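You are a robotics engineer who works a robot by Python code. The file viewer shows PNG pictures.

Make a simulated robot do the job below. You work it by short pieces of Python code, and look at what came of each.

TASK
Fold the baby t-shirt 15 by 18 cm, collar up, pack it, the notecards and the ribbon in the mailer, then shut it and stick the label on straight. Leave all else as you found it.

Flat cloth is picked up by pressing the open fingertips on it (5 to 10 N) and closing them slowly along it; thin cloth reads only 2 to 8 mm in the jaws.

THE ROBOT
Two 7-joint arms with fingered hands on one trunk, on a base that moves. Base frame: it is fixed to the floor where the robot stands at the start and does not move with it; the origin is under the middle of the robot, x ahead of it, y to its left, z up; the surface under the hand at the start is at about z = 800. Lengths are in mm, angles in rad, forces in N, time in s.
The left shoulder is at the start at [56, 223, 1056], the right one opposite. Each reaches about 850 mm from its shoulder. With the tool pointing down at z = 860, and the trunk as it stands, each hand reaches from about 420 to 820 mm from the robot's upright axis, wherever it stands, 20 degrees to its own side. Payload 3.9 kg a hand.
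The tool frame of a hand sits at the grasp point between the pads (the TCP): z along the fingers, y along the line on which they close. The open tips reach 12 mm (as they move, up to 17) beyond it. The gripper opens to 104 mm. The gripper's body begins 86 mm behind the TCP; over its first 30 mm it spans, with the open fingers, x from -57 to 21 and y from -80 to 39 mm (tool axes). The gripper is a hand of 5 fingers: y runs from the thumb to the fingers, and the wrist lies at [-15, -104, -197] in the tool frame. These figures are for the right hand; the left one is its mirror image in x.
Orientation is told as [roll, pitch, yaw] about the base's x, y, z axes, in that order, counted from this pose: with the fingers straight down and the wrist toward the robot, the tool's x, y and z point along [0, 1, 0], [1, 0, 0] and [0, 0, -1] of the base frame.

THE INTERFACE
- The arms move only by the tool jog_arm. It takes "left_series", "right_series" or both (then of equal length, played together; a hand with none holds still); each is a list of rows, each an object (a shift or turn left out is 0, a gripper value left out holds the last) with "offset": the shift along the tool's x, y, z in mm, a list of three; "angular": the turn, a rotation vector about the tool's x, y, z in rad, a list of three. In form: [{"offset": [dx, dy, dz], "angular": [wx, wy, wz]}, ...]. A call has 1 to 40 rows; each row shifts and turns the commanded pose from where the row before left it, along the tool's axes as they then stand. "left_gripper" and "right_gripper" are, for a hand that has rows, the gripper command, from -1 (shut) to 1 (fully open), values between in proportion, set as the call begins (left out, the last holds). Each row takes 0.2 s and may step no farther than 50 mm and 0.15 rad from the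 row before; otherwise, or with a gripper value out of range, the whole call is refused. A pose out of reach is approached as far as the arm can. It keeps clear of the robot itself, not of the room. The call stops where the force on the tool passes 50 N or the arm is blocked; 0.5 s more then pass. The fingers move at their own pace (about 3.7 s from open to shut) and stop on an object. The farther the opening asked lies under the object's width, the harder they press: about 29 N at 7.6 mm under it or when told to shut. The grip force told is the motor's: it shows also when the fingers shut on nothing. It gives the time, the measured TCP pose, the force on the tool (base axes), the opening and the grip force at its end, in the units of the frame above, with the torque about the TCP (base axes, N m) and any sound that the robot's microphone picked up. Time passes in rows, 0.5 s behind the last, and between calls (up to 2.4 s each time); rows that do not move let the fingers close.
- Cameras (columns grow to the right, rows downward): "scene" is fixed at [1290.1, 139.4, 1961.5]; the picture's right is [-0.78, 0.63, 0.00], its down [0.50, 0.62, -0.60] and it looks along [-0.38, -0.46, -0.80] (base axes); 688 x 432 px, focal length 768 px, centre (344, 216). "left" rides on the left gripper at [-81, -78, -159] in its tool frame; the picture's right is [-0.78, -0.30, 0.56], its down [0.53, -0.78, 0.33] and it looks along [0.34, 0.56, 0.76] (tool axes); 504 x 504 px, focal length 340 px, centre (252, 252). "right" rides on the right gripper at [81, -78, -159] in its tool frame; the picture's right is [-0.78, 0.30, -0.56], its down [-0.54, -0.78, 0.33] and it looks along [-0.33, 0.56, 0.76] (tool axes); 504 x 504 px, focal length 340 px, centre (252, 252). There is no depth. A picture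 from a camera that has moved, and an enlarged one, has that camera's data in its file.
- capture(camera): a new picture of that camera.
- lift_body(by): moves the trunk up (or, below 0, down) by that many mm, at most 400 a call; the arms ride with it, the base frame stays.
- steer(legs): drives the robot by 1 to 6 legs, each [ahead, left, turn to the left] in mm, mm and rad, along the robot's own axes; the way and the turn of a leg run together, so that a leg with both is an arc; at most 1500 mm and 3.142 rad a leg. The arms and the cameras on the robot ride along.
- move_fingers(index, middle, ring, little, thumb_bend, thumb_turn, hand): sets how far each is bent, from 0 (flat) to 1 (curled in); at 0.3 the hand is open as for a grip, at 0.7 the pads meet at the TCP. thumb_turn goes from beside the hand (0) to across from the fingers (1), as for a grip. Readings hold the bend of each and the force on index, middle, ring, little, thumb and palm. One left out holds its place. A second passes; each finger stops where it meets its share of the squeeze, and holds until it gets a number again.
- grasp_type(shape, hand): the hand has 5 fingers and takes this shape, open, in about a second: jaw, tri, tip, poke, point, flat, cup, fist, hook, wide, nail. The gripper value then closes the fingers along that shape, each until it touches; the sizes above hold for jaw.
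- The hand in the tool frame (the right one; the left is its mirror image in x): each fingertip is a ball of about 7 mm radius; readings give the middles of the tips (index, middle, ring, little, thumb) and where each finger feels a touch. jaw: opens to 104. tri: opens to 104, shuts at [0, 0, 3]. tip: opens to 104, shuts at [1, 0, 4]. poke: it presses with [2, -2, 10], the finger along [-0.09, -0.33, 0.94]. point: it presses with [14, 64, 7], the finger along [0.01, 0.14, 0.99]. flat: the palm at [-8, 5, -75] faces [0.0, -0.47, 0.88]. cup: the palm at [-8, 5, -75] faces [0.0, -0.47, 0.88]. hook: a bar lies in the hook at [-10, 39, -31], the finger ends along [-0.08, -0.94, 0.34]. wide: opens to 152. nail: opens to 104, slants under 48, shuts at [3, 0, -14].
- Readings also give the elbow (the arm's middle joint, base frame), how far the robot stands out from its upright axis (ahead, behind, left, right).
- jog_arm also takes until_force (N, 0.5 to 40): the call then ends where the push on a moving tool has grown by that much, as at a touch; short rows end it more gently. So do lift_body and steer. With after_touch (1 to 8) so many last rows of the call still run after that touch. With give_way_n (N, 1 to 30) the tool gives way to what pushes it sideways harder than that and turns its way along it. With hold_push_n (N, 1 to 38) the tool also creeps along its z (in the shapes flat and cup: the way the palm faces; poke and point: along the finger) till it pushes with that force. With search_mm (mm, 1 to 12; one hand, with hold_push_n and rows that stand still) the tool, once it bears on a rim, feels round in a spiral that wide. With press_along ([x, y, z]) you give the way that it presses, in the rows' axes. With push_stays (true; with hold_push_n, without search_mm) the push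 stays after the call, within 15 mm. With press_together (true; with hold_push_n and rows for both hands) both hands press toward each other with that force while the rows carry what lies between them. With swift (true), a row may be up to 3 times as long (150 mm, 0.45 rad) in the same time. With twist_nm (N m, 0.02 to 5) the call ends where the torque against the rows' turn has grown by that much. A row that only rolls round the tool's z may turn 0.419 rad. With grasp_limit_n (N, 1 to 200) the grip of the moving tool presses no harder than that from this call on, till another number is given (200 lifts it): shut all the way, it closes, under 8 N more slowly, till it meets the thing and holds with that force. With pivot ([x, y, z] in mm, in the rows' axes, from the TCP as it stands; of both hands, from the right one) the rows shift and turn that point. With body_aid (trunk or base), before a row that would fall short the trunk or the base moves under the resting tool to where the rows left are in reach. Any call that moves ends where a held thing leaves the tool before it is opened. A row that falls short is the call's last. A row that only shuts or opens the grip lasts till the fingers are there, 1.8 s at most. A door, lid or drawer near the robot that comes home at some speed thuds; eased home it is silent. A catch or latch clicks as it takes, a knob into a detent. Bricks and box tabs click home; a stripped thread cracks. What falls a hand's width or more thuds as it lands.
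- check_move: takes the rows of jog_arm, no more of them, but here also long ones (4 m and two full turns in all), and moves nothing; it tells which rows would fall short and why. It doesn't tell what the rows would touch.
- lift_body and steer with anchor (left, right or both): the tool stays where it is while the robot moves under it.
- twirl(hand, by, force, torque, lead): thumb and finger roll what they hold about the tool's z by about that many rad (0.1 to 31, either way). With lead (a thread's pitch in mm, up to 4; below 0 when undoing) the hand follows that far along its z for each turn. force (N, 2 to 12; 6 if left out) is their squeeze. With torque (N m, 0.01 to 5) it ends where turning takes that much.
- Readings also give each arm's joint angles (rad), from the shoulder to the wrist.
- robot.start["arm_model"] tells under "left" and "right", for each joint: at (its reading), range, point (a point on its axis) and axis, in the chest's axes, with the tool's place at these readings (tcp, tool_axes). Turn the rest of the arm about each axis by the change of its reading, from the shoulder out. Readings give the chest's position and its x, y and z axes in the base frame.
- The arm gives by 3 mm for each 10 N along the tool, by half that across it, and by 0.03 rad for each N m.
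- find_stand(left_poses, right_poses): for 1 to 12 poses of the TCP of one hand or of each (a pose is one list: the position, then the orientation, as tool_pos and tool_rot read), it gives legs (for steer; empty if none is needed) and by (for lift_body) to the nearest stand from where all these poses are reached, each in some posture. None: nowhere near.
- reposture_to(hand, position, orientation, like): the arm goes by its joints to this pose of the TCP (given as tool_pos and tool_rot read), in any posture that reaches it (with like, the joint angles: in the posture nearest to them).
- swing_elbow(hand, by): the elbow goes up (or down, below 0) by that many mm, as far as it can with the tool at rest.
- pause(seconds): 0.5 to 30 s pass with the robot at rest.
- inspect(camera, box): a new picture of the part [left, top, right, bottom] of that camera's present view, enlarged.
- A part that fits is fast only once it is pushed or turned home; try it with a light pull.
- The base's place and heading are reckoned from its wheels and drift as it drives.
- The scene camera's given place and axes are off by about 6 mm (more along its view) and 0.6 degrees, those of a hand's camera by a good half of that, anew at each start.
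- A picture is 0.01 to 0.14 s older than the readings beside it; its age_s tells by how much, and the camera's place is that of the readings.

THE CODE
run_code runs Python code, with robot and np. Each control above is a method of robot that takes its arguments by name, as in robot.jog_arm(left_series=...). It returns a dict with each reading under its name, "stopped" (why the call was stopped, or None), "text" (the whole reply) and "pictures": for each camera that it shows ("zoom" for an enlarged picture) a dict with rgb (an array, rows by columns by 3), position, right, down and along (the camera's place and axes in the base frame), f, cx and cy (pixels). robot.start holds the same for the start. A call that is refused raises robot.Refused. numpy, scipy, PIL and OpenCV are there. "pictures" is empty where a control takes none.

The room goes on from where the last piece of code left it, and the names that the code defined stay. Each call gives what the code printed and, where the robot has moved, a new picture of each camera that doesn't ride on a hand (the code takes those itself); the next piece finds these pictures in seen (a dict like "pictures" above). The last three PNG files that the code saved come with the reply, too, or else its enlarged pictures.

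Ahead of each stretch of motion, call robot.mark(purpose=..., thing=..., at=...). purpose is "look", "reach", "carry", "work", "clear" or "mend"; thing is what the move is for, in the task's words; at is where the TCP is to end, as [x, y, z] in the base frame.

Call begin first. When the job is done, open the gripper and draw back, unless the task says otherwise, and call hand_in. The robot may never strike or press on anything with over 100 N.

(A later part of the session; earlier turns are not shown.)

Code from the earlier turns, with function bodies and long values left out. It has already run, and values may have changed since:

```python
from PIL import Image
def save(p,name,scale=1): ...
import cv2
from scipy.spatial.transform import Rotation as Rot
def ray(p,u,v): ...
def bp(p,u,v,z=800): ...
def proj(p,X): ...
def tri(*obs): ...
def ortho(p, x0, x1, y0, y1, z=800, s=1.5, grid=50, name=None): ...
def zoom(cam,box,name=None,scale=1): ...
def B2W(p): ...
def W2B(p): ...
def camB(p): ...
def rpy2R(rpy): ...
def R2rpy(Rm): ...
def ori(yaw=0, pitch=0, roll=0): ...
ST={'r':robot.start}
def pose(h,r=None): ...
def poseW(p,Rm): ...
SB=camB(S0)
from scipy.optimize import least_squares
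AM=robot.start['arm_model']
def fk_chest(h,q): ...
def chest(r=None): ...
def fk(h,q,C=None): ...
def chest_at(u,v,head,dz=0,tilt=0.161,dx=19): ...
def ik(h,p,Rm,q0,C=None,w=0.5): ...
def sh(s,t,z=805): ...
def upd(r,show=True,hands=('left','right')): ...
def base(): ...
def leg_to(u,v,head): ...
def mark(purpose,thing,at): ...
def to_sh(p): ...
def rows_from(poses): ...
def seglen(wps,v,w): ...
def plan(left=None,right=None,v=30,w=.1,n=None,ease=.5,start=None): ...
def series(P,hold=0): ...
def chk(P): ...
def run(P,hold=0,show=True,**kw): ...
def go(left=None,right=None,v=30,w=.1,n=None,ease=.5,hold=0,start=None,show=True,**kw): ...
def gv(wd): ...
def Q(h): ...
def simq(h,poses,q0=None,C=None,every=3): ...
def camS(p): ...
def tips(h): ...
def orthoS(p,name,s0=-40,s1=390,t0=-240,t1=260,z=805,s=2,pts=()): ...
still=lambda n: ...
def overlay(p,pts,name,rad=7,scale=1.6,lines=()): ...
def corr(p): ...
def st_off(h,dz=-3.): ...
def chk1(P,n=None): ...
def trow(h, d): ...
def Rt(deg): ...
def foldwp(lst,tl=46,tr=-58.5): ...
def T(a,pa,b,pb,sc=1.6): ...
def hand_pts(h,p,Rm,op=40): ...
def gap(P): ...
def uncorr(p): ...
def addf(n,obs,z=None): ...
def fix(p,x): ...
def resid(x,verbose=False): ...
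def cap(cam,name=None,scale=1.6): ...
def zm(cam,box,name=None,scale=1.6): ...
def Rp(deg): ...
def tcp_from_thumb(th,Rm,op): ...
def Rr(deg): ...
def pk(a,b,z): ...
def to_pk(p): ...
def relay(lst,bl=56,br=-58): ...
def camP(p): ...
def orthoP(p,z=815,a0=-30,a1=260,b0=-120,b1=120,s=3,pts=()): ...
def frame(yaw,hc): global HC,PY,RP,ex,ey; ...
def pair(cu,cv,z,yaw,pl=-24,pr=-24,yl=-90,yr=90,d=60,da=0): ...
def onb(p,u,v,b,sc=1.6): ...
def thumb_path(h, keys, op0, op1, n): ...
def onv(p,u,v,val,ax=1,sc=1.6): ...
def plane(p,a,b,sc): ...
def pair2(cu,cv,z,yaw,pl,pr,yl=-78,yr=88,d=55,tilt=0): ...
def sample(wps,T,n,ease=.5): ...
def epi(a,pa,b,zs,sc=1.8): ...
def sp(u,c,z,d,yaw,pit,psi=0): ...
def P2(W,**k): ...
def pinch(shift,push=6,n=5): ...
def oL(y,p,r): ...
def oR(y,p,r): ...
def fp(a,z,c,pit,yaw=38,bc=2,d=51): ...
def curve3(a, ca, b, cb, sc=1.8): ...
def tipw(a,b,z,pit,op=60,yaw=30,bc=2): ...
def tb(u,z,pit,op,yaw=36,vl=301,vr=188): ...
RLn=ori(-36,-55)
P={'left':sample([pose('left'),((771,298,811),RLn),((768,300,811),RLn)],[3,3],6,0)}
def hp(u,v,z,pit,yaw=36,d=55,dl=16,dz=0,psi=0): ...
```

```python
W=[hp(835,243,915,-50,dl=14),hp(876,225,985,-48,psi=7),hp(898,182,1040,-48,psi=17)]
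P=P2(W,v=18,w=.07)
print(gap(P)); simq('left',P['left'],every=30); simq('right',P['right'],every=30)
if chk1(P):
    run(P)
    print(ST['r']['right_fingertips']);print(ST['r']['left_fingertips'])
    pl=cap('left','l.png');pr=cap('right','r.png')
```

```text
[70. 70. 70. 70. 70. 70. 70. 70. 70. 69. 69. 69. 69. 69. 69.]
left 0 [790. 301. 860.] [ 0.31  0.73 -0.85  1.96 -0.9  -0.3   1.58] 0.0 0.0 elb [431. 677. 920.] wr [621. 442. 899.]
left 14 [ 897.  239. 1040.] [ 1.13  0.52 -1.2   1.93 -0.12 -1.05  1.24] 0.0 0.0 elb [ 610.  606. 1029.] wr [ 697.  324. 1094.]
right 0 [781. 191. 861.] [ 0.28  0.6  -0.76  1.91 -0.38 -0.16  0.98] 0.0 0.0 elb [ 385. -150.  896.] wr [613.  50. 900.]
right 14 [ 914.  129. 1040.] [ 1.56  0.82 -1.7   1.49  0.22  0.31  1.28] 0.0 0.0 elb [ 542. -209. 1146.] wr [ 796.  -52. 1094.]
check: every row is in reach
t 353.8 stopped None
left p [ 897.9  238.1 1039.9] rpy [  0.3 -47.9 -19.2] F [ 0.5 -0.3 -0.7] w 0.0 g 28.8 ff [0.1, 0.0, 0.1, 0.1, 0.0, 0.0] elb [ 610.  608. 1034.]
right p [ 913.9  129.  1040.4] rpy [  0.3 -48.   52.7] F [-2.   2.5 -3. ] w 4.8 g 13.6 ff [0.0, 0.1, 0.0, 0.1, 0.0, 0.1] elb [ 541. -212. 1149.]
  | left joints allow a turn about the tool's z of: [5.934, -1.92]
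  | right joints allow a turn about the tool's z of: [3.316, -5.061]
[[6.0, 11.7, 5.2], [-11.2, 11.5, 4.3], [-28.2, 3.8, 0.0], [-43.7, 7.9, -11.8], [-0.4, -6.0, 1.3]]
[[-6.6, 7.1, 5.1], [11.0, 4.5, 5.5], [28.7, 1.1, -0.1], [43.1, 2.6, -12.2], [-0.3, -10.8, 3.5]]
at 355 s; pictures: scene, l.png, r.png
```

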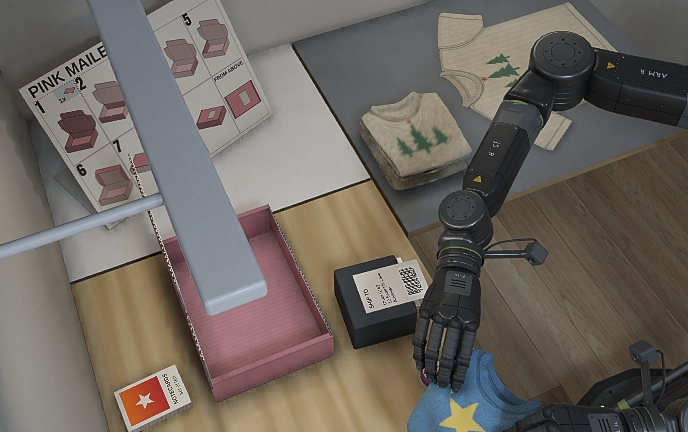

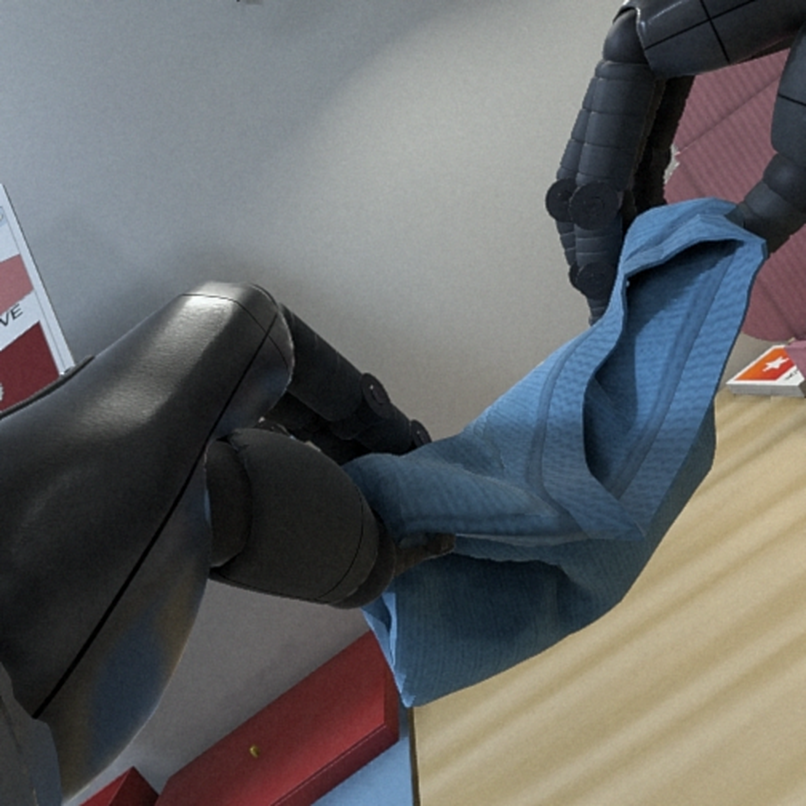

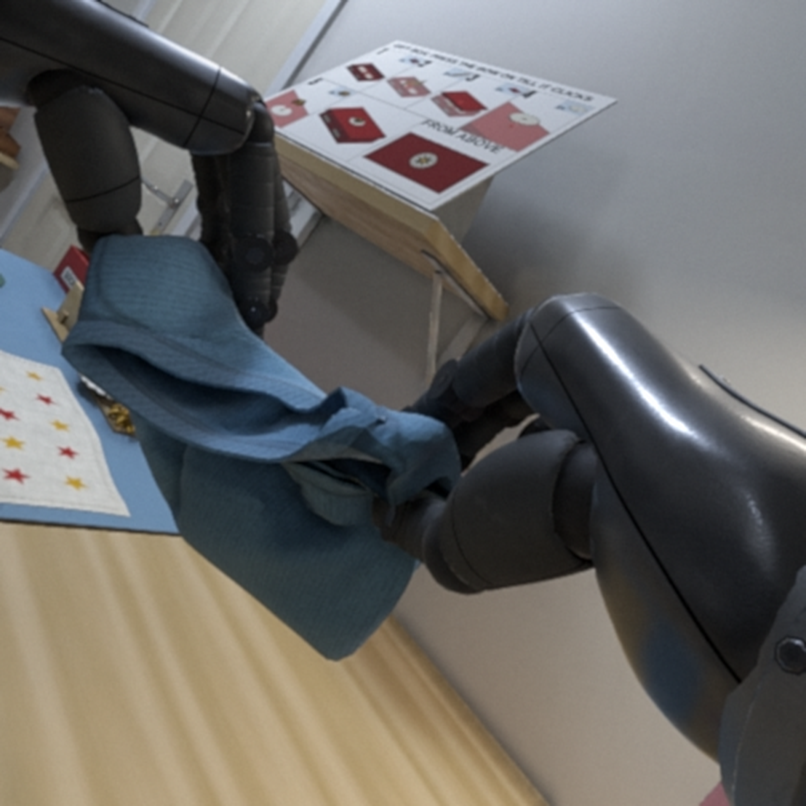

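```python
X,r_=T(pl,(713,470),pr,(335,660));print(X.round(0),r_)
lg=leg_to(515,52,-20);print(lg)
upd(robot.steer(legs=[lg]))
print(base())
pl=cap('left','l.png');pr=cap('right','r.png')
```

```text
[958. 128. 954.] [np.float64(2.1543998497242907), np.float64(2.1543998497241303)]
[244.42578151061696, -153.60221490312904, -0.2940658503988659]
t 358.5 stopped None
left p [1077.3 -135.  1040.5] rpy [  0.2 -47.7 -36.1] F [ 0.1 -0.5 -0.6] w 0.0 g 29.2 ff [0.0, 0.0, 0.1, 0.1, 0.1, 0.1] elb [ 912.  302. 1035.]
right p [1061.1 -243.8 1040.6] rpy [  0.2 -48.   35.8] F [-2.1  3.1 -3. ] w 4.8 g 13.2 ff [0.0, 0.0, 0.1, 0.0, 0.0, 0.1] elb [ 605. -462. 1149.]
(np.float64(514.0322462061935), np.float64(49.841848483130114), np.float64(-19.938931270552647))
at 360 s; pictures: scene, l.png, r.png
```

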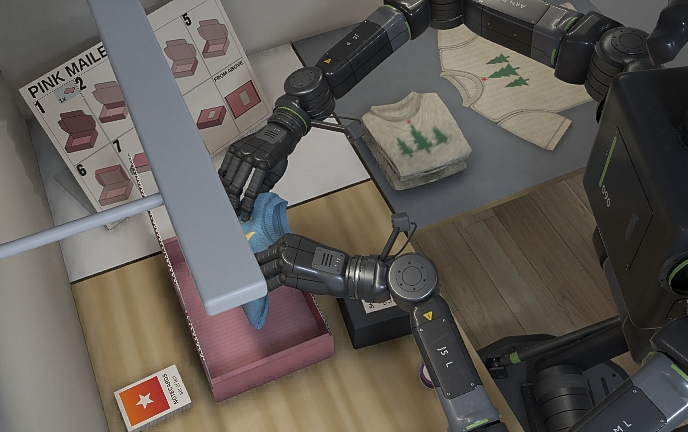

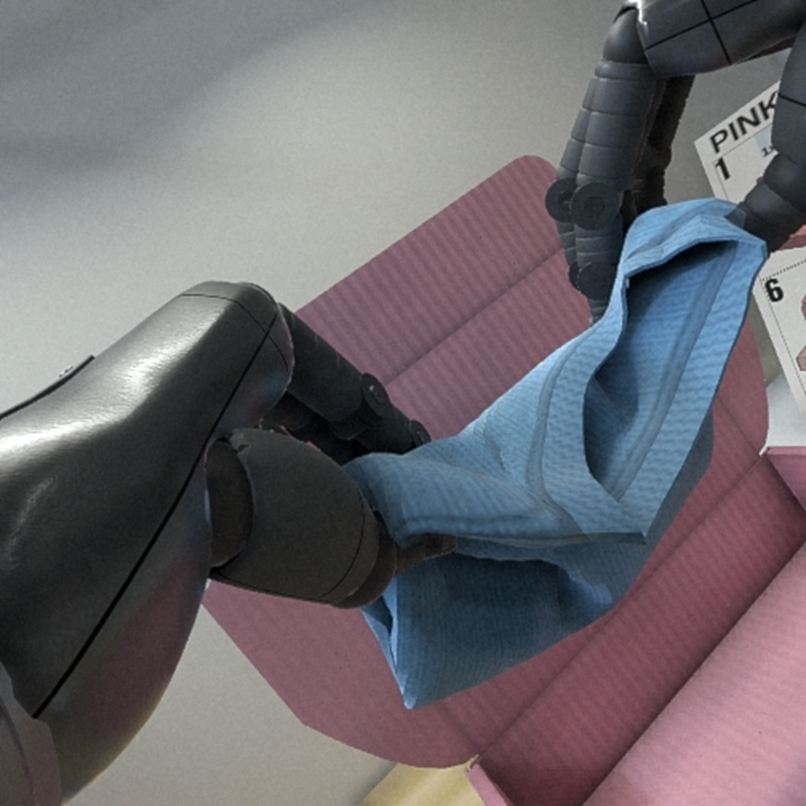

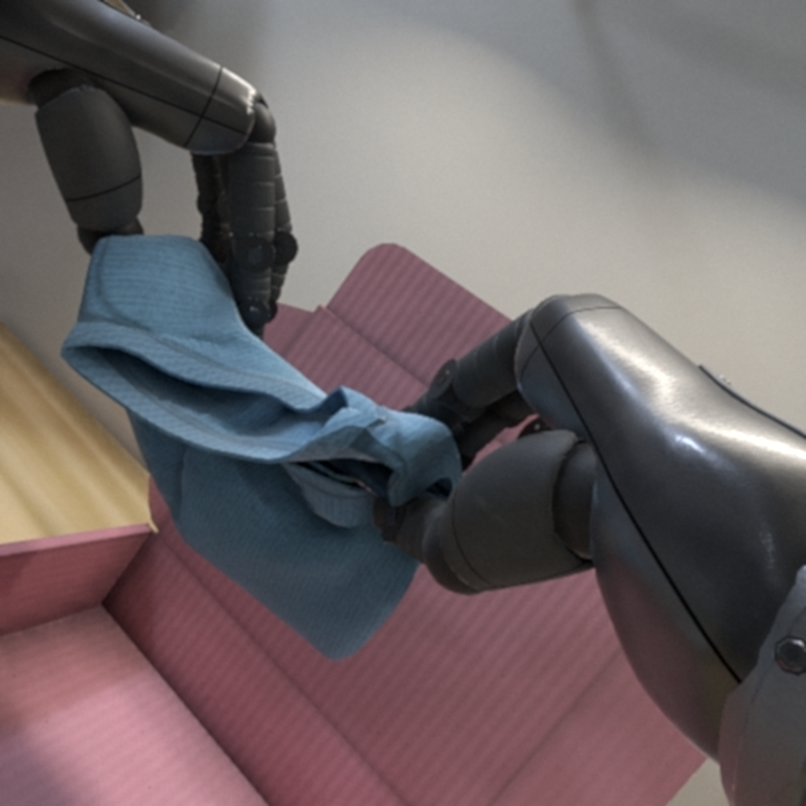

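```python
def drawbox(p,nm,sc=1.6,du=0,dv=0):
    im=np.array(Image.fromarray(np.asarray(p['rgb']).astype(np.uint8)).resize((int(p['rgb'].shape[1]*sc),int(p['rgb'].shape[0]*sc)),Image.BICUBIC))
    def ln(a,b,c):
        X=np.linspace(a,b,40)+[du,dv,0]; w=(X-p['position'])@np.array(p['along']); q=proj(p,X)*sc
        for (x,y),ww in zip(q,w):
            if ww>10 and abs(x)<5000 and abs(y)<5000: cv2.circle(im,(int(x),int(y)),1,c,-1)
    for z,c in((804,(255,255,0)),(874,(0,255,255))):
        C4=[(1001,-87,z),(1200,-87,z),(1200,-356,z),(1001,-356,z)]
        for i in range(4): ln(C4[i],C4[(i+1)%4],c)
    Image.fromarray(im).save(nm)
drawbox(pl,'l.png');drawbox(pr,'r.png')
ps=cap('scene')
print('R bottom',T(pl,(713,470),pr,(335,660)))
print('L bottom',tri((pl,410/1.6,707/1.6),(SB,257,329)))
print('back-left rim inner',T(pl,(478,762),pr,(152,530)))
print('floor BL',bp(pr,103/1.6,604/1.6,804))
print('collar L',T(pl,(645,543),pr,(62,352)),'collar R',T(pl,(765,243),pr,(345,388)))
```

```text
R bottom (array([1102.46, -257.21,  953.66]), [np.float64(2.4399028450254834), np.float64(2.439902845025274)])
L bottom (array([1109.64,  -81.58,  965.82]), [np.float64(7.369450392245678), np.float64(7.369450392245758)])
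back-left rim inner (array([1195.  ,  -93.35,  873.58]), [np.float64(1.7566975530188238), np.float64(1.7566975530188536)])
floor BL [1202.42  -92.23  804.  ]
collar L (array([ 995.72, -151.12, 1022.57]), [np.float64(0.7028229037179556), np.float64(0.7028229037181023)]) collar R (array([ 998.9 , -227.17, 1059.45]), [np.float64(7.756393350289353), np.float64(7.756393350289419)])
at 360 s; pictures: l.png, r.png
```

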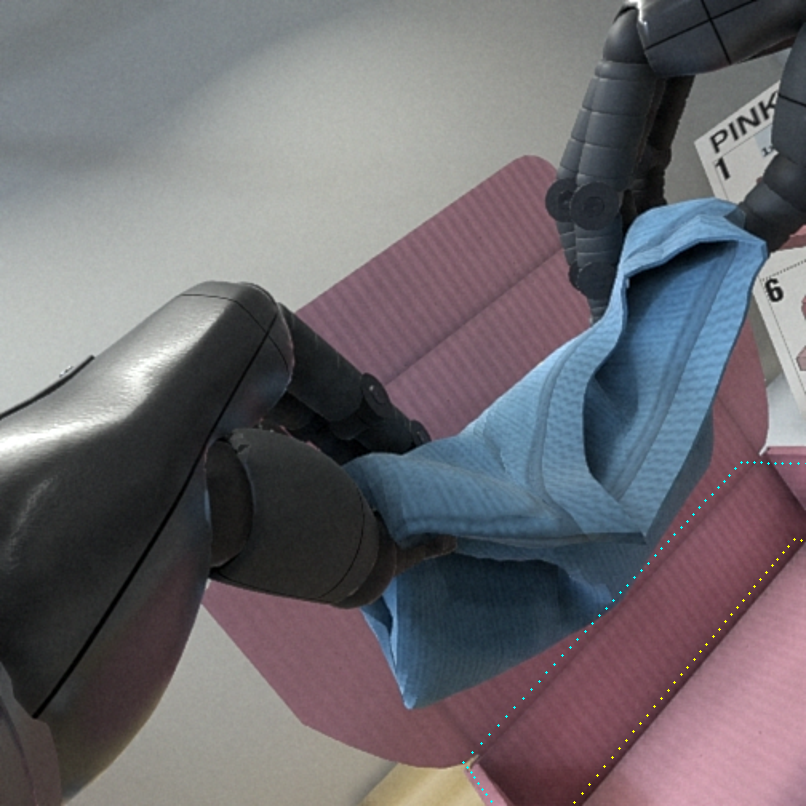

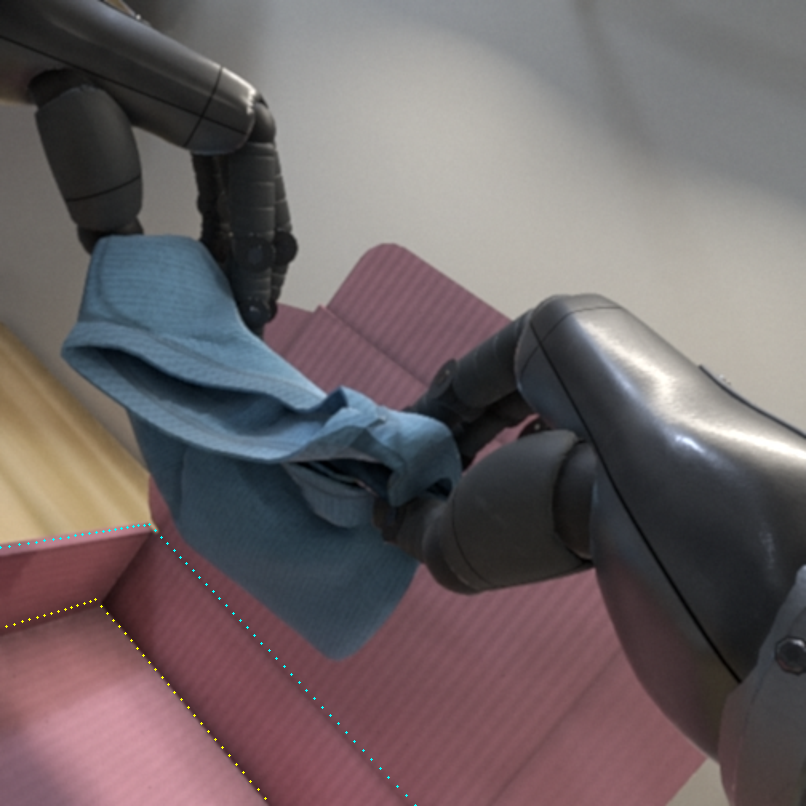

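```python
print('BR rim',bp(pl,763/1.6,455/1.6,874),'BR floor',bp(pl,806/1.6,543/1.6,804))
W=[hp(1110,-212,985,-48),hp(1140,-224,925,-47),hp(1138,-225,895,-44),hp(1112,-225,866,-35),hp(1092,-225,848,-27)]
P=P2(W,v=14,w=.05,ease=.4)
print(gap(P)); simq('left',P['left'],every=6); simq('right',P['right'],every=6)
if chk1(P):
    mark('carry','baby t-shirt',(1098,-170,835))
    run(P)
    pl=cap('left','l.png');pr=cap('right','r.png')
```

```text
BR rim [1188.83 -364.57  874.  ] BR floor [1190.53 -354.63  804.  ]
[68. 68. 69. 69. 69. 69. 69. 69. 69. 69. 69. 69. 68. 67. 66. 65. 64. 62. 60. 58.]
left 0 [1077. -135. 1040.] [ 1.15  0.53 -1.22  1.93 -0.11 -1.06  1.25] 0.0 0.0 elb [ 913.  301. 1034.] wr [ 911.    4. 1096.]
left 6 [1124. -156.  988.] [ 1.09  0.45 -1.23  1.67 -0.24 -0.86  1.33] 0.0 0.0 elb [ 906.  280. 1014.] wr [ 958.  -17. 1043.]
left 12 [1155. -170.  900.] [ 1.01  0.35 -1.24  1.38 -0.37 -0.67  1.43] 0.0 0.0 elb [892. 253. 986.] wr [991. -33. 967.]
left 18 [1112. -170.  852.] [ 1.07  0.34 -1.36  1.43  0.02 -0.82  1.24] 0.0 0.0 elb [ 901.  246. 1001.] wr [970. -48. 974.]
left 19 [1108. -170.  848.] [ 1.08  0.34 -1.37  1.43  0.07 -0.84  1.22] 0.0 0.0 elb [ 902.  244. 1004.] wr [969. -51. 976.]
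right 0 [1061. -244. 1041.] [ 1.57  0.82 -1.71  1.5   0.25  0.31  1.26] 0.0 0.0 elb [ 607. -461. 1148.] wr [ 895. -383. 1095.]
right 6 [1108. -266.  988.] [ 1.46  0.66 -1.68  1.16  0.25  0.49  1.21] 0.0 0.0 elb [ 649. -433. 1116.] wr [ 942. -405. 1043.]
right 12 [1139. -280.  900.] [ 1.33  0.44 -1.7   0.72  0.23  0.69  1.18] 0.0 0.0 elb [ 694. -382. 1074.] wr [ 975. -417.  967.]
right 18 [1096. -280.  852.] [ 1.45  0.52 -1.96  0.96  0.13  0.5   1.36] 0.0 0.0 elb [ 682. -404. 1107.] wr [ 954. -402.  974.]
right 19 [1092. -280.  848.] [ 1.48  0.52 -2.    0.98  0.11  0.48  1.39] 0.0 0.0 elb [ 683. -405. 1113.] wr [ 953. -399.  976.]
check: every row is in reach
t 364.4 stopped None
left p [1108.2 -170.3  848. ] rpy [  0.  -27.2 -36. ] F [ 0.4 -0.7 -0.6] w 0.0 g 29.1 ff [0.1, 0.0, 0.0, 0.0, 0.1, 0.0] elb [ 899.  245. 1003.]
right p [1091.9 -280.4  847.4] rpy [  0.1 -27.   36. ] F [-0.5  1.5 -1.3] w 5.1 g 13.5 ff [0.0, 0.0, 0.0, 0.1, 0.0, 0.0] elb [ 680. -407. 1112.]
  | left joints allow a turn about the tool's z of: [2.094, -2.094]
  | right joints allow a turn about the tool's z of: [2.967, -0.524]
at 366 s; pictures: scene, l.png, r.png
```

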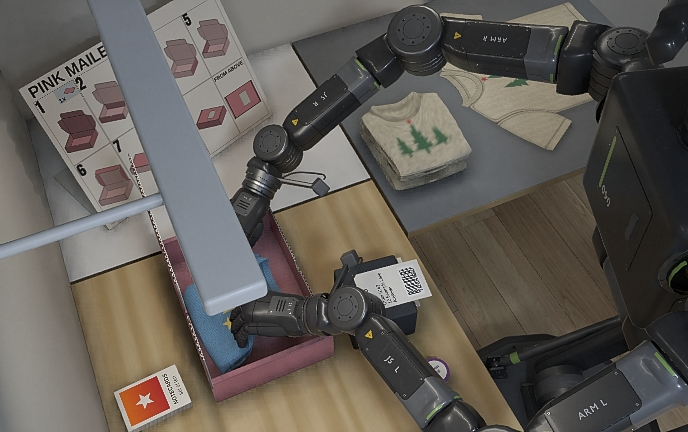

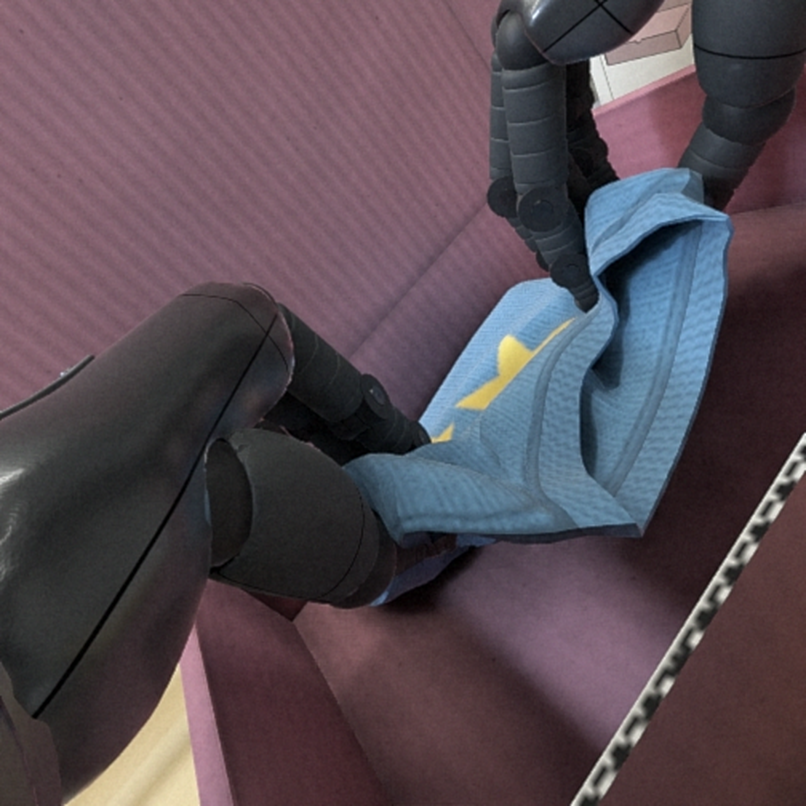

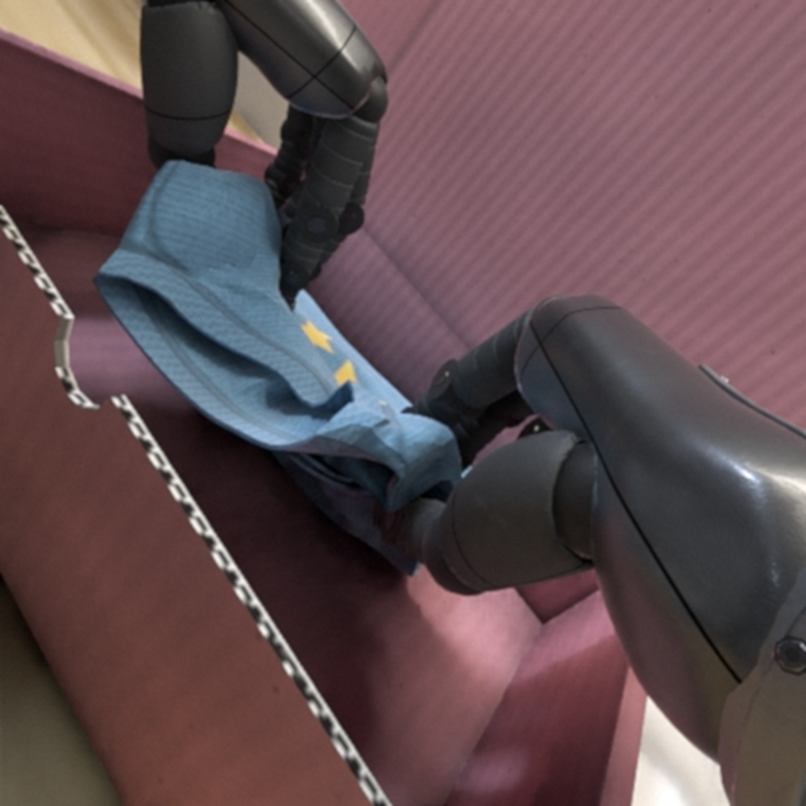

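```python
print('front rim L cam',[bp(pl,x/1.6,y/1.6,874).round(0) for x,y in[(585,803),(700,620),(805,445)]])
print('front rim R cam',[bp(pr,x/1.6,y/1.6,874).round(0) for x,y in[(2,212),(68,318),(120,400),(380,803)]])
print('floor BL',bp(pl,293/1.6,621/1.6,804),'left floor',bp(pl,382/1.6,803/1.6,804))
print('floor BR',bp(pr,543/1.6,622/1.6,804),'right floor',bp(pr,445/1.6,803/1.6,804))
print('notch',T(pl,(0,0),pr,(0,0))[1][0]>-1)
zs=zm('scene',[150,240,290,410],'a.png',1.6)
print('collar L',T(pl,(642,537),pr,(95,280)))
```

```text
front rim L cam [array([ 994., -142.,  874.]), array([ 994., -170.,  874.]), array([ 994., -201.,  874.])]
front rim R cam [array([ 994., -190.,  874.]), array([ 993., -222.,  874.]), array([ 992., -243.,  874.]), array([ 991., -326.,  874.])]
floor BL [1195.47  -94.27  804.  ] left floor [1085.71  -89.64  804.  ]
floor BR [1195.81 -366.98  804.  ] right floor [1069.89 -365.49  804.  ]
notch True
collar L (array([1024.37, -185.35,  853.45]), [np.float64(0.5555401961110519), np.float64(0.5555401961110296)])
at 369 s; pictures: a.png
```

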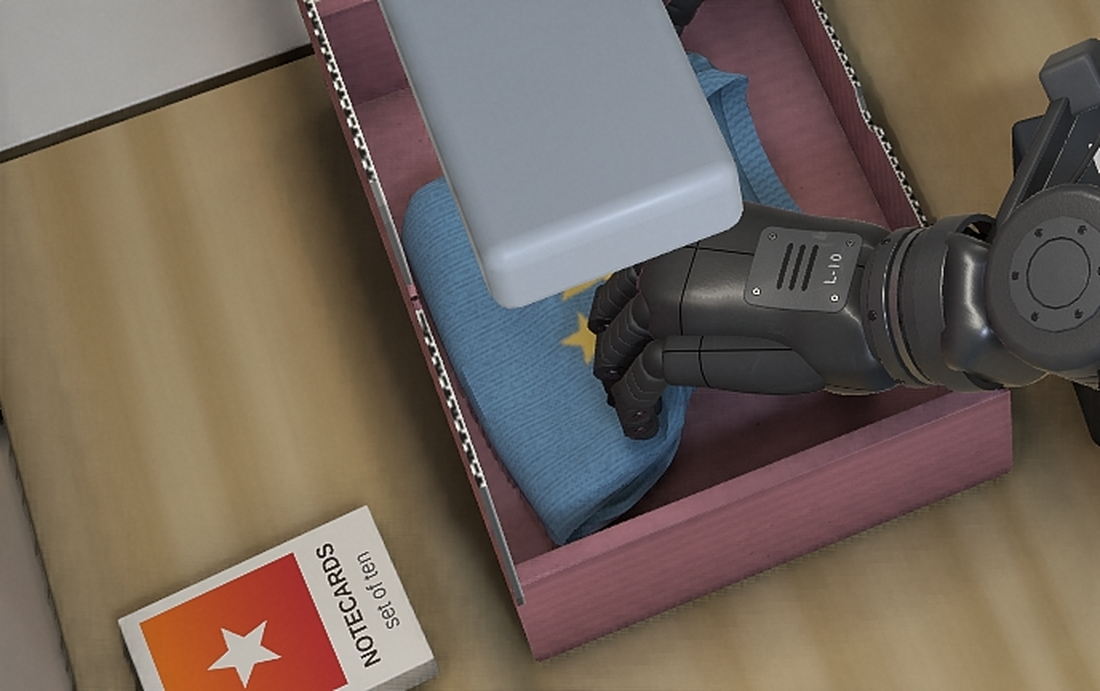

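```python
print([(bp(zs,x/1.6,y/1.6,815)+[0,-12,0]).round(0) for x,y in[(555,540),(470,420),(405,225),(425,185)]])
W=[hp(1087,-225,839,-21),hp(1085,-225,830,-15)]
run(P2(W,v=6,w=.04),until_force=5)
W=[hp(1074,-225,831,-14,d=63),hp(1060,-225,843,-8,d=73),hp(1050,-225,866,-3,d=79),hp(1050,-225,885,-3,d=79)]
P={h:sample([pose(h)]+[w[i] for w in W],[5,3,3,2],13,.1) for i,h in enumerate(('left','right'))}
def clr(h,p,Rm,op,box=(993,1196,-91,-366,874)):
    # min clearance of hand spheres to the four walls (as thin slabs up to the rim)
    u0,u1,v0,v1,zr=box; m=[]
    for x,y,z,r in hand_pts(h,p,Rm,op):
        dz=max(0,z-zr); 
        def seg(dperp,t,a,b): return np.sqrt(dperp**2+max(0,a-t,t-b)**2+dz**2)-r
        m.append([seg(x-u0,y,v1,v0),np.hypot(x-u1,max(0,v1-60-y,y-v0-60))-r,seg(max(0,abs(y-v0-5)-5),x,u0,u1),seg(max(0,abs(y-v1+5)-5),x,u0,u1)])
    return np.min(m,0).round(0)
for h in P: print(h,np.min([clr(h,p,R_,30) for p,R_ in P[h]],0))
if chk1(P):
    mark('clear','baby t-shirt',W[-1][0][0])
    run(P,left_gripper=gv(30),right_gripper=gv(30))
    pl=cap('left','l.png');pr=cap('right','r.png');zs=zm('scene',[150,220,330,410],'a.png',1.6)
```

```text
[array([1173., -116.,  815.]), array([1188., -181.,  815.]), array([1185., -280.,  815.]), array([1171., -296.,  815.])]
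t 373.1 stopped None
left p [1100.9 -169.9  829.9] rpy [  0.1 -14.9 -36.1] F [ 0.6 -1.3  0. ] w 0.0 g 29.2 ff [0.0, 0.1, 0.0, 0.1, 0.1, 0.0] elb [ 911.  225. 1026.]
right p [1085.3 -279.8  830.5] rpy [ -0.1 -15.1  36.1] F [-0.   2.  -0.1] w 5.0 g 13.1 ff [0.0, 0.1, 0.0, 0.0, 0.0, 0.1] elb [ 707. -385. 1147.]
  | left joints allow a turn about the tool's z of: [0.524, -1.745]
  | right joints allow a turn about the tool's z of: [2.618, -0.524]
left [ 24.  41.  19. 165.]
right [ 15.  56. 158.  23.]
check: every row is in reach
t 376.8 stopped None
left p [1066.4 -145.6  885.5] rpy [ -0.2  -2.9 -36. ] F [ 0.4 -0.1 -0.6] w 29.3 g 0.1 ff [0.1, 0.1, 0.0, 0.0, 0.0, 0.0] elb [ 926.  234. 1064.]
right p [1049.8 -303.5  885.1] rpy [ 0.  -2.8 35.9] F [ 0.2 -0.3  0. ] w 31.7 g 0.1 ff [0.1, 0.0, 0.0, 0.0, 0.1, 0.1] elb [ 697. -388. 1222.]
  | left joints allow a turn about the tool's z of: [1.745, -1.745]
  | right joints allow a turn about the tool's z of: [0.175, -0.698]
at 377 s; pictures: scene, l.png, r.png, a.png
```

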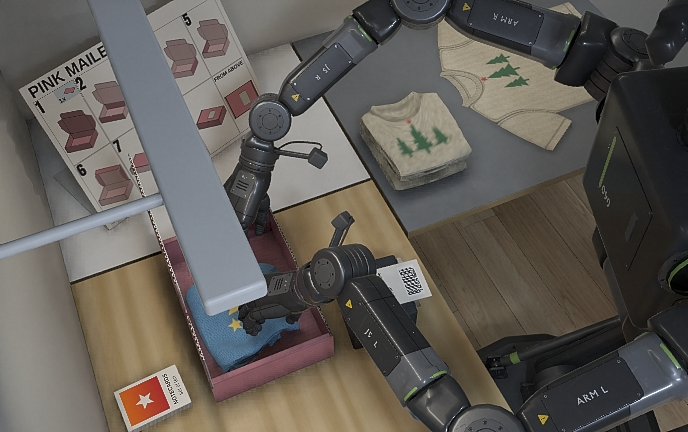

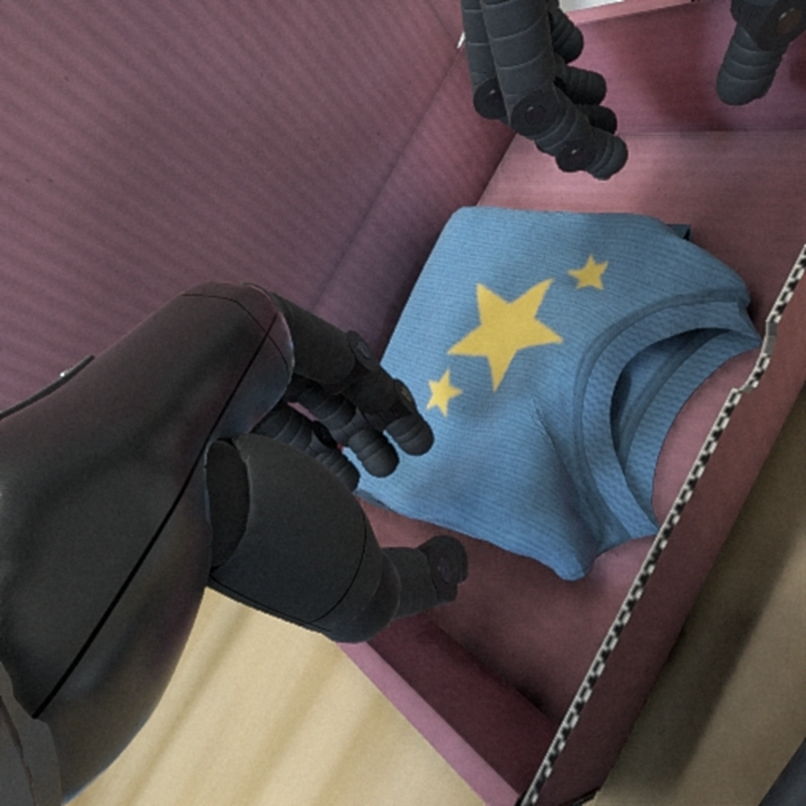

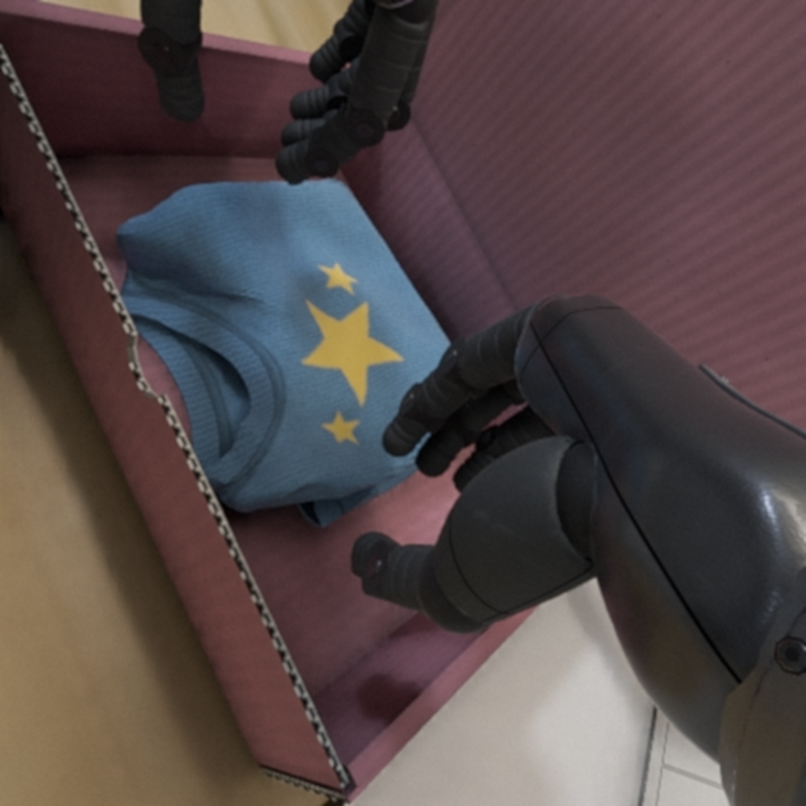

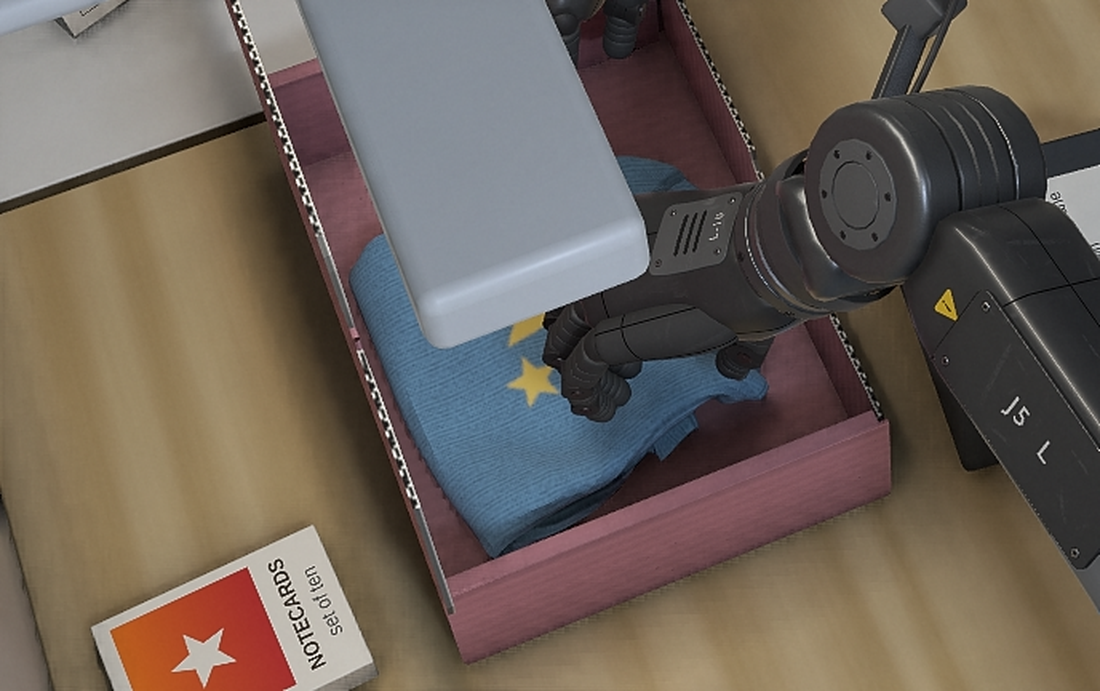

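```python
for n,a,b in[('L sh',(578,580),(117,235)),('hemR',(689,228),(322,527)),('star',(447,353),(305,300)),('star',(563,338),(361,405)),('R sh',(750,297),(240,512)),('star s',(596,290),(342,410))]:
    X,r_=T(pl,a,pr,b);print(n,X.round(0),np.round(r_,1))
def sc_(p,x,y,z): return (bp(p,x/1.6,y/1.6,z)).round(0)
for z in (808,816,824):
    print(z,'L cam: foldR',sc_(pl,458,208,z),'right edge',sc_(pl,560,211,z),sc_(pl,650,216,z),'fold',sc_(pl,385,360,z),'left edge',sc_(pl,360,497,z),sc_(pl,450,528,z),'collarR',sc_(pl,762,345,z),'collarL',sc_(pl,660,532,z))
    print('  R cam: foldL',sc_(pr,342,180,z),'left edge',sc_(pr,190,185,z),'fold',sc_(pr,450,340,z),'right edge',sc_(pr,415,472,z))
    print('  scene: foldL',sc_(zs,497,556,z),'fold',sc_(zs,420,440,z),sc_(zs,353,280,z),'foldR',sc_(zs,372,240,z),'hemL',sc_(zs,665,458,z),'L sh',sc_(zs,767,392,z), 'right',sc_(zs,630,156,z))
print('scene box corners',sc_(zs,447,583,874),sc_(zs,875,413,874),sc_(zs,268,80,874))
Image.fromarray(np.hstack([ortho(pl,980,1220,-380,-70,z=818,s=2.3,grid=25),ortho(pr,980,1220,-380,-70,z=818,s=2.3,grid=25)])).save('a.png')
```

```text
L sh [1031. -144.  815.] [0.5 0.5]
hemR [1056. -304.  816.] [0.2 0.2]
star [1097. -204.  851.] [14. 14.]
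star [1112. -253.  795.] [11.1 11.1]
R sh [1025. -280.  808.] [2.3 2.3]
star s [1077. -259.  835.] [4.2 4.2]
808 L cam: foldR [1204. -309.  808.] right edge [1130. -313.  808.] [1080. -314.  808.] fold [1196. -200.  808.] left edge [1161. -122.  808.] [1099. -134.  808.] collarR [1011. -260.  808.] collarL [1014. -176.  808.]
  R cam: foldL [1189. -113.  808.] left edge [1081. -114.  808.] fold [1208. -239.  808.] right edge [1127. -304.  808.]
  scene: foldL [1166. -105.  808.] fold [1180. -174.  808.] [1183. -269.  808.] foldR [1168. -286.  808.] hemL [1081. -120.  808.] L sh [1025. -133.  808.] right [1038. -281.  808.]
816 L cam: foldR [1195. -304.  816.] right edge [1124. -307.  816.] [1076. -308.  816.] fold [1188. -198.  816.] left edge [1153. -123.  816.] [1094. -135.  816.] collarR [1009. -256.  816.] collarL [1012. -175.  816.]
  R cam: foldL [1180. -119.  816.] left edge [1076. -120.  816.] fold [1199. -241.  816.] right edge [1120. -303.  816.]
  scene: foldL [1167. -101.  816.] fold [1180. -170.  816.] [1184. -264.  816.] foldR [1169. -281.  816.] hemL [1081. -116.  816.] L sh [1026. -128.  816.] right [1039. -276.  816.]
824 L cam: foldR [1187. -299.  824.] right edge [1118. -302.  824.] [1071. -303.  824.] fold [1179. -197.  824.] left edge [1146. -124.  824.] [1089. -136.  824.] collarR [1007. -253.  824.] collarL [1010. -175.  824.]
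  R cam: foldL [1171. -125.  824.] left edge [1071. -126.  824.] fold [1189. -243.  824.] right edge [1114. -303.  824.]
  scene: foldL [1167.  -97.  824.] fold [1181. -165.  824.] [1184. -258.  824.] foldR [1169. -276.  824.] hemL [1082. -112.  824.] L sh [1028. -124.  824.] right [1040. -271.  824.]
scene box corners [1192.  -69.  874.] [997. -69. 874.] [1190. -348.  874.]
at 377 s; pictures: a.png
```

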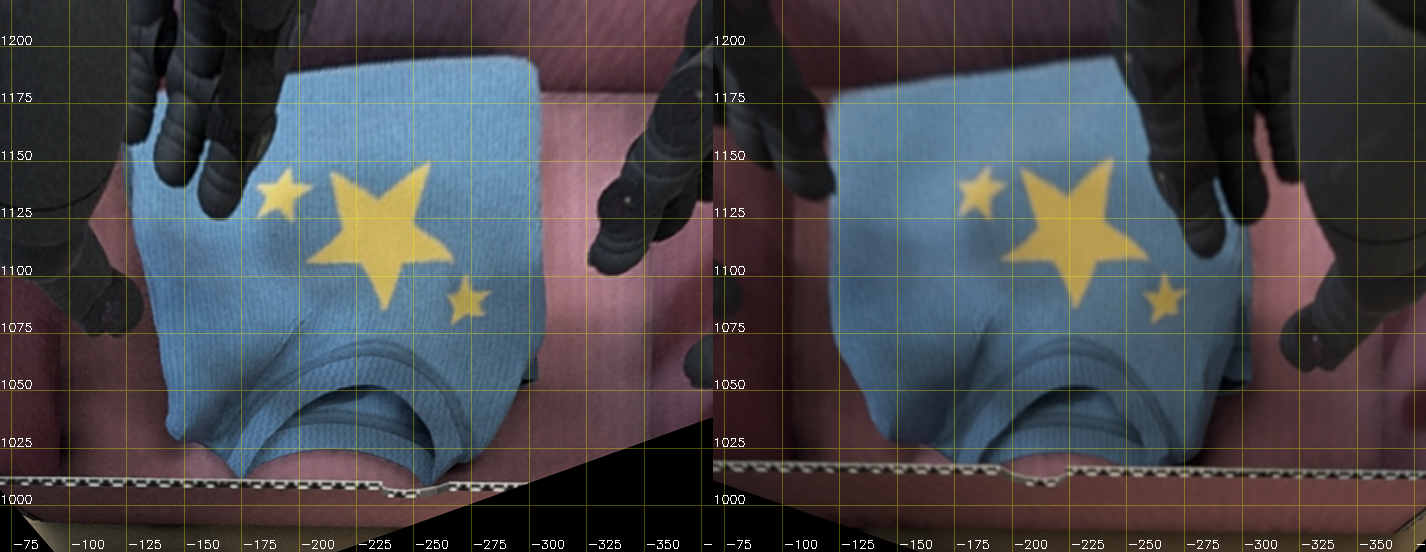

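```python
print(Q('right'),Q('left'),AM['right']['range'])
RRn=ori(4,0)
gR=np.array([1112,-296,822.])
P=plan([((1066,-110,940),ori(-45,-5)),((1060,-20,985),ori(-62,-8))],[((1085,-298,872),ori(18,-1)),(gR+[0,0,22],RRn)],v=14,w=.06)
print(gap(P)); simq('right',P['right'],every=4)
print(np.min([clr('right',p,R_,85) for p,R_ in P['right']],0),clr('right',gR+[0,0,-6],RRn,85))
chk1(P)
```

```text
[ 1.87  0.43 -2.42  1.13 -0.27  0.53  2.08] [ 1.29  0.34 -1.36  1.49  0.72 -1.18  0.92] [[-1.15192, 2.96706], [-0.40143, 2.56563], [-2.56563, 2.56563], [0.03491, 2.51327], [-2.86234, 2.86234], [-2.00713, 2.00713], [-3.00197, 3.00197]]
[ 79.  81.  82.  86.  94. 104. 110. 111. 110. 112. 118. 125. 133. 139.]
right 0 [1050. -304.  885.] [ 1.86  0.43 -2.42  1.13 -0.27  0.54  2.07] 0.0 0.0 elb [ 699. -387. 1220.] wr [ 966. -382. 1077.]
right 4 [1074. -299.  877.] [ 1.88  0.32 -2.54  1.09 -0.23  0.41  2.29] 0.0 0.0 elb [ 720. -360. 1227.] wr [ 980. -359. 1072.]
right 8 [1098. -297.  863.] [ 1.83  0.24 -2.54  1.02 -0.53  0.35  2.77] 0.0 0.0 elb [ 737. -340. 1214.] wr [ 997. -335. 1059.]
right 12 [1111. -296.  847.] [ 1.77  0.19 -2.54  0.91 -0.63  0.36  2.97] 2.1 0.026 elb [ 748. -326. 1195.] wr [1011. -327. 1043.]
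right 13 [1112. -296.  844.] [ 1.76  0.18 -2.54  0.89 -0.62  0.37  2.97] 3.0 0.036 elb [ 750. -324. 1191.] wr [1013. -327. 1041.]
[  8.   5. 159.  24.] [ 38.   5. 140.  20.]
check: every row is in reach
at 377 s; pictures: scene
```

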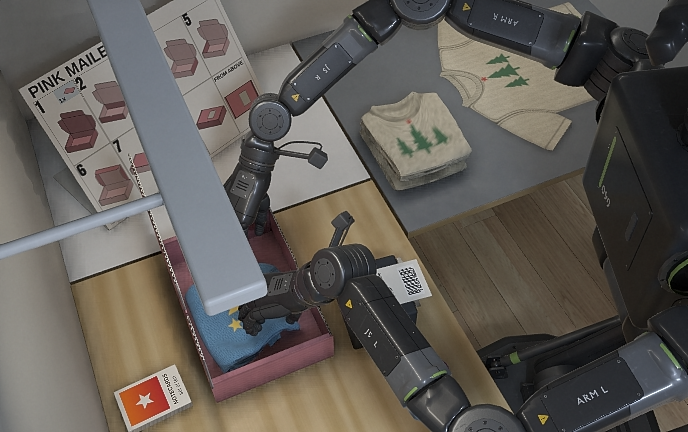

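```python
def ik_el(h,p,Rm,q0,ez,C=None):
    lo,hi=np.array(AM[h]['range']).T; lo=lo+.03;hi=hi-.03
    q0=np.clip(q0,lo+1e-3,hi-1e-3)
    def f(q):
        pp,RR,pts=fk(h,q,C)
        return np.r_[pp-p,200*Rot.from_matrix(RR@Rm.T).as_rotvec(),.5*(pts[3][2]-ez),.3*(q-q0)]
    s=least_squares(f,q0,bounds=(lo,hi)); return s.x,np.linalg.norm(s.fun[:6])
q=Q('right');p0,R0=pose('right')
for ez in range(1200,960,-30):
    q,e=ik_el('right',p0,R0,q,ez); print(ez,q,round(e,1),fk('right',q)[2][3].round(0))
    if ez==1050: q1=q
simq('right',P['right']+[(np.array([1112,-225,818.]),RRn)],q0=q1,every=4)
```

```text
1200 [ 1.79  0.49 -2.24  1.13 -0.55  0.57  2.23] 0.0 [ 690. -401. 1200.]
1170 [ 1.67  0.55 -1.99  1.13 -0.88  0.66  2.4 ] 0.0 [ 680. -413. 1170.]
1140 [ 1.55  0.59 -1.74  1.13 -1.12  0.75  2.49] 0.0 [ 672. -419. 1140.]
1110 [ 1.43  0.59 -1.5   1.13 -1.33  0.86  2.55] 0.0 [ 667. -418. 1110.]
1080 [ 1.31  0.57 -1.26  1.13 -1.51  0.97  2.57] 0.0 [ 665. -412. 1080.]
1050 [ 1.19  0.52 -1.01  1.13 -1.69  1.09  2.56] 0.0 [ 665. -400. 1050.]
1020 [ 1.08  0.44 -0.75  1.13 -1.88  1.22  2.53] 0.0 [ 669. -379. 1020.]
990 [ 0.98  0.31 -0.45  1.13 -2.12  1.38  2.46] 0.0 [ 678. -345.  990.]
right 0 [1050. -304.  885.] [ 1.19  0.52 -1.01  1.13 -1.69  1.09  2.56] 0.0 0.0 elb [ 665. -400. 1050.] wr [ 966. -382. 1077.]
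right 4 [1074. -299.  877.] [ 1.21  0.47 -1.06  1.09 -1.84  1.02  2.82] 0.0 0.0 elb [ 679. -388. 1052.] wr [ 980. -359. 1072.]
right 8 [1098. -297.  863.] [ 1.08  0.29 -0.73  1.02 -2.26  1.13  2.97] 0.0 0.0 elb [ 698. -340. 1012.] wr [ 997. -335. 1059.]
right 12 [1111. -296.  847.] [ 1.    0.12 -0.43  0.95 -2.61  1.18  2.97] 0.0 0.0 elb [ 711. -291.  987.] wr [1008. -320. 1044.]
right 14 [1112. -225.  818.] [ 0.9  -0.06 -0.29  0.99 -2.83  1.18  2.97] 2.1 0.035 elb [ 713. -232.  960.] wr [1010. -256. 1014.]
at 377 s; pictures: none, as the robot has not moved
```

```python
RRn=ori(12,-2)
gR=np.array([1107,-287,820.])
P=plan([((1066,-115,935),ori(-42,-5)),((1055,-55,965),ori(-50,-6)),((1050,-25,975),ori(-55,-6))],[((1078,-296,874),ori(24,-2)),(gR+[-3,0,30],ori(13,-2)),(gR,RRn)],v=12,w=.06)
print(gap(P)); print(np.min([clr('right',p,R_,76) for p,R_ in P['right']],0))
Pq=plan(None,[(gR+[0,70,0],RRn)],start={'right':(gR,RRn)},v=10)
print(gap({'right':Pq['right'],'left':[P['left'][-1]]*len(Pq['right'])}))
if chk1({'right':P['right']+Pq['right'][1:]}) and chk1(P):
    mark('work','baby t-shirt',gR+[0,70,0])
    run(P,left_gripper=gv(60),right_gripper=gv(76),until_force=4)
    print(tips('right').round(0))
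    pl=cap('left','l.png');pr=cap('right','r.png')
```

```text
[ 79.  81.  83.  87.  93. 102. 113. 121. 119. 117. 118. 124. 131. 139. 146.]
[ 12.  12. 145.  27.]
[146. 140. 131. 121. 110. 100.  91.  86.]
check: every row is in reach
check: every row is in reach
t 384.1 stopped None
left p [1050.   -24.8  974.6] rpy [ -0.2  -5.9 -55.1] F [ 0.5 -0.5 -0.7] w 59.4 g 0.1 ff [0.0, 0.0, 0.1, 0.0, 0.0, 0.0] elb [ 912.  374. 1109.]
right p [1107.5 -286.5  821.4] rpy [-0.  -2.2 12. ] F [-0.3 -0.2  2.4] w 75.5 g 0.1 ff [0.0, 0.0, 0.0, 0.0, 0.1, 0.0] elb [ 746. -328. 1183.]
  | left joints allow a turn about the tool's z of: [3.142, -2.967]
  | right joints allow a turn about the tool's z of: [0.0, -0.524]
[[1150. -271.  819.]
 [1154. -288.  819.]
 [1157. -305.  823.]
 [1158. -319.  836.]
 [1063. -296.  816.]]
at 384 s; pictures: scene, l.png, r.png
```

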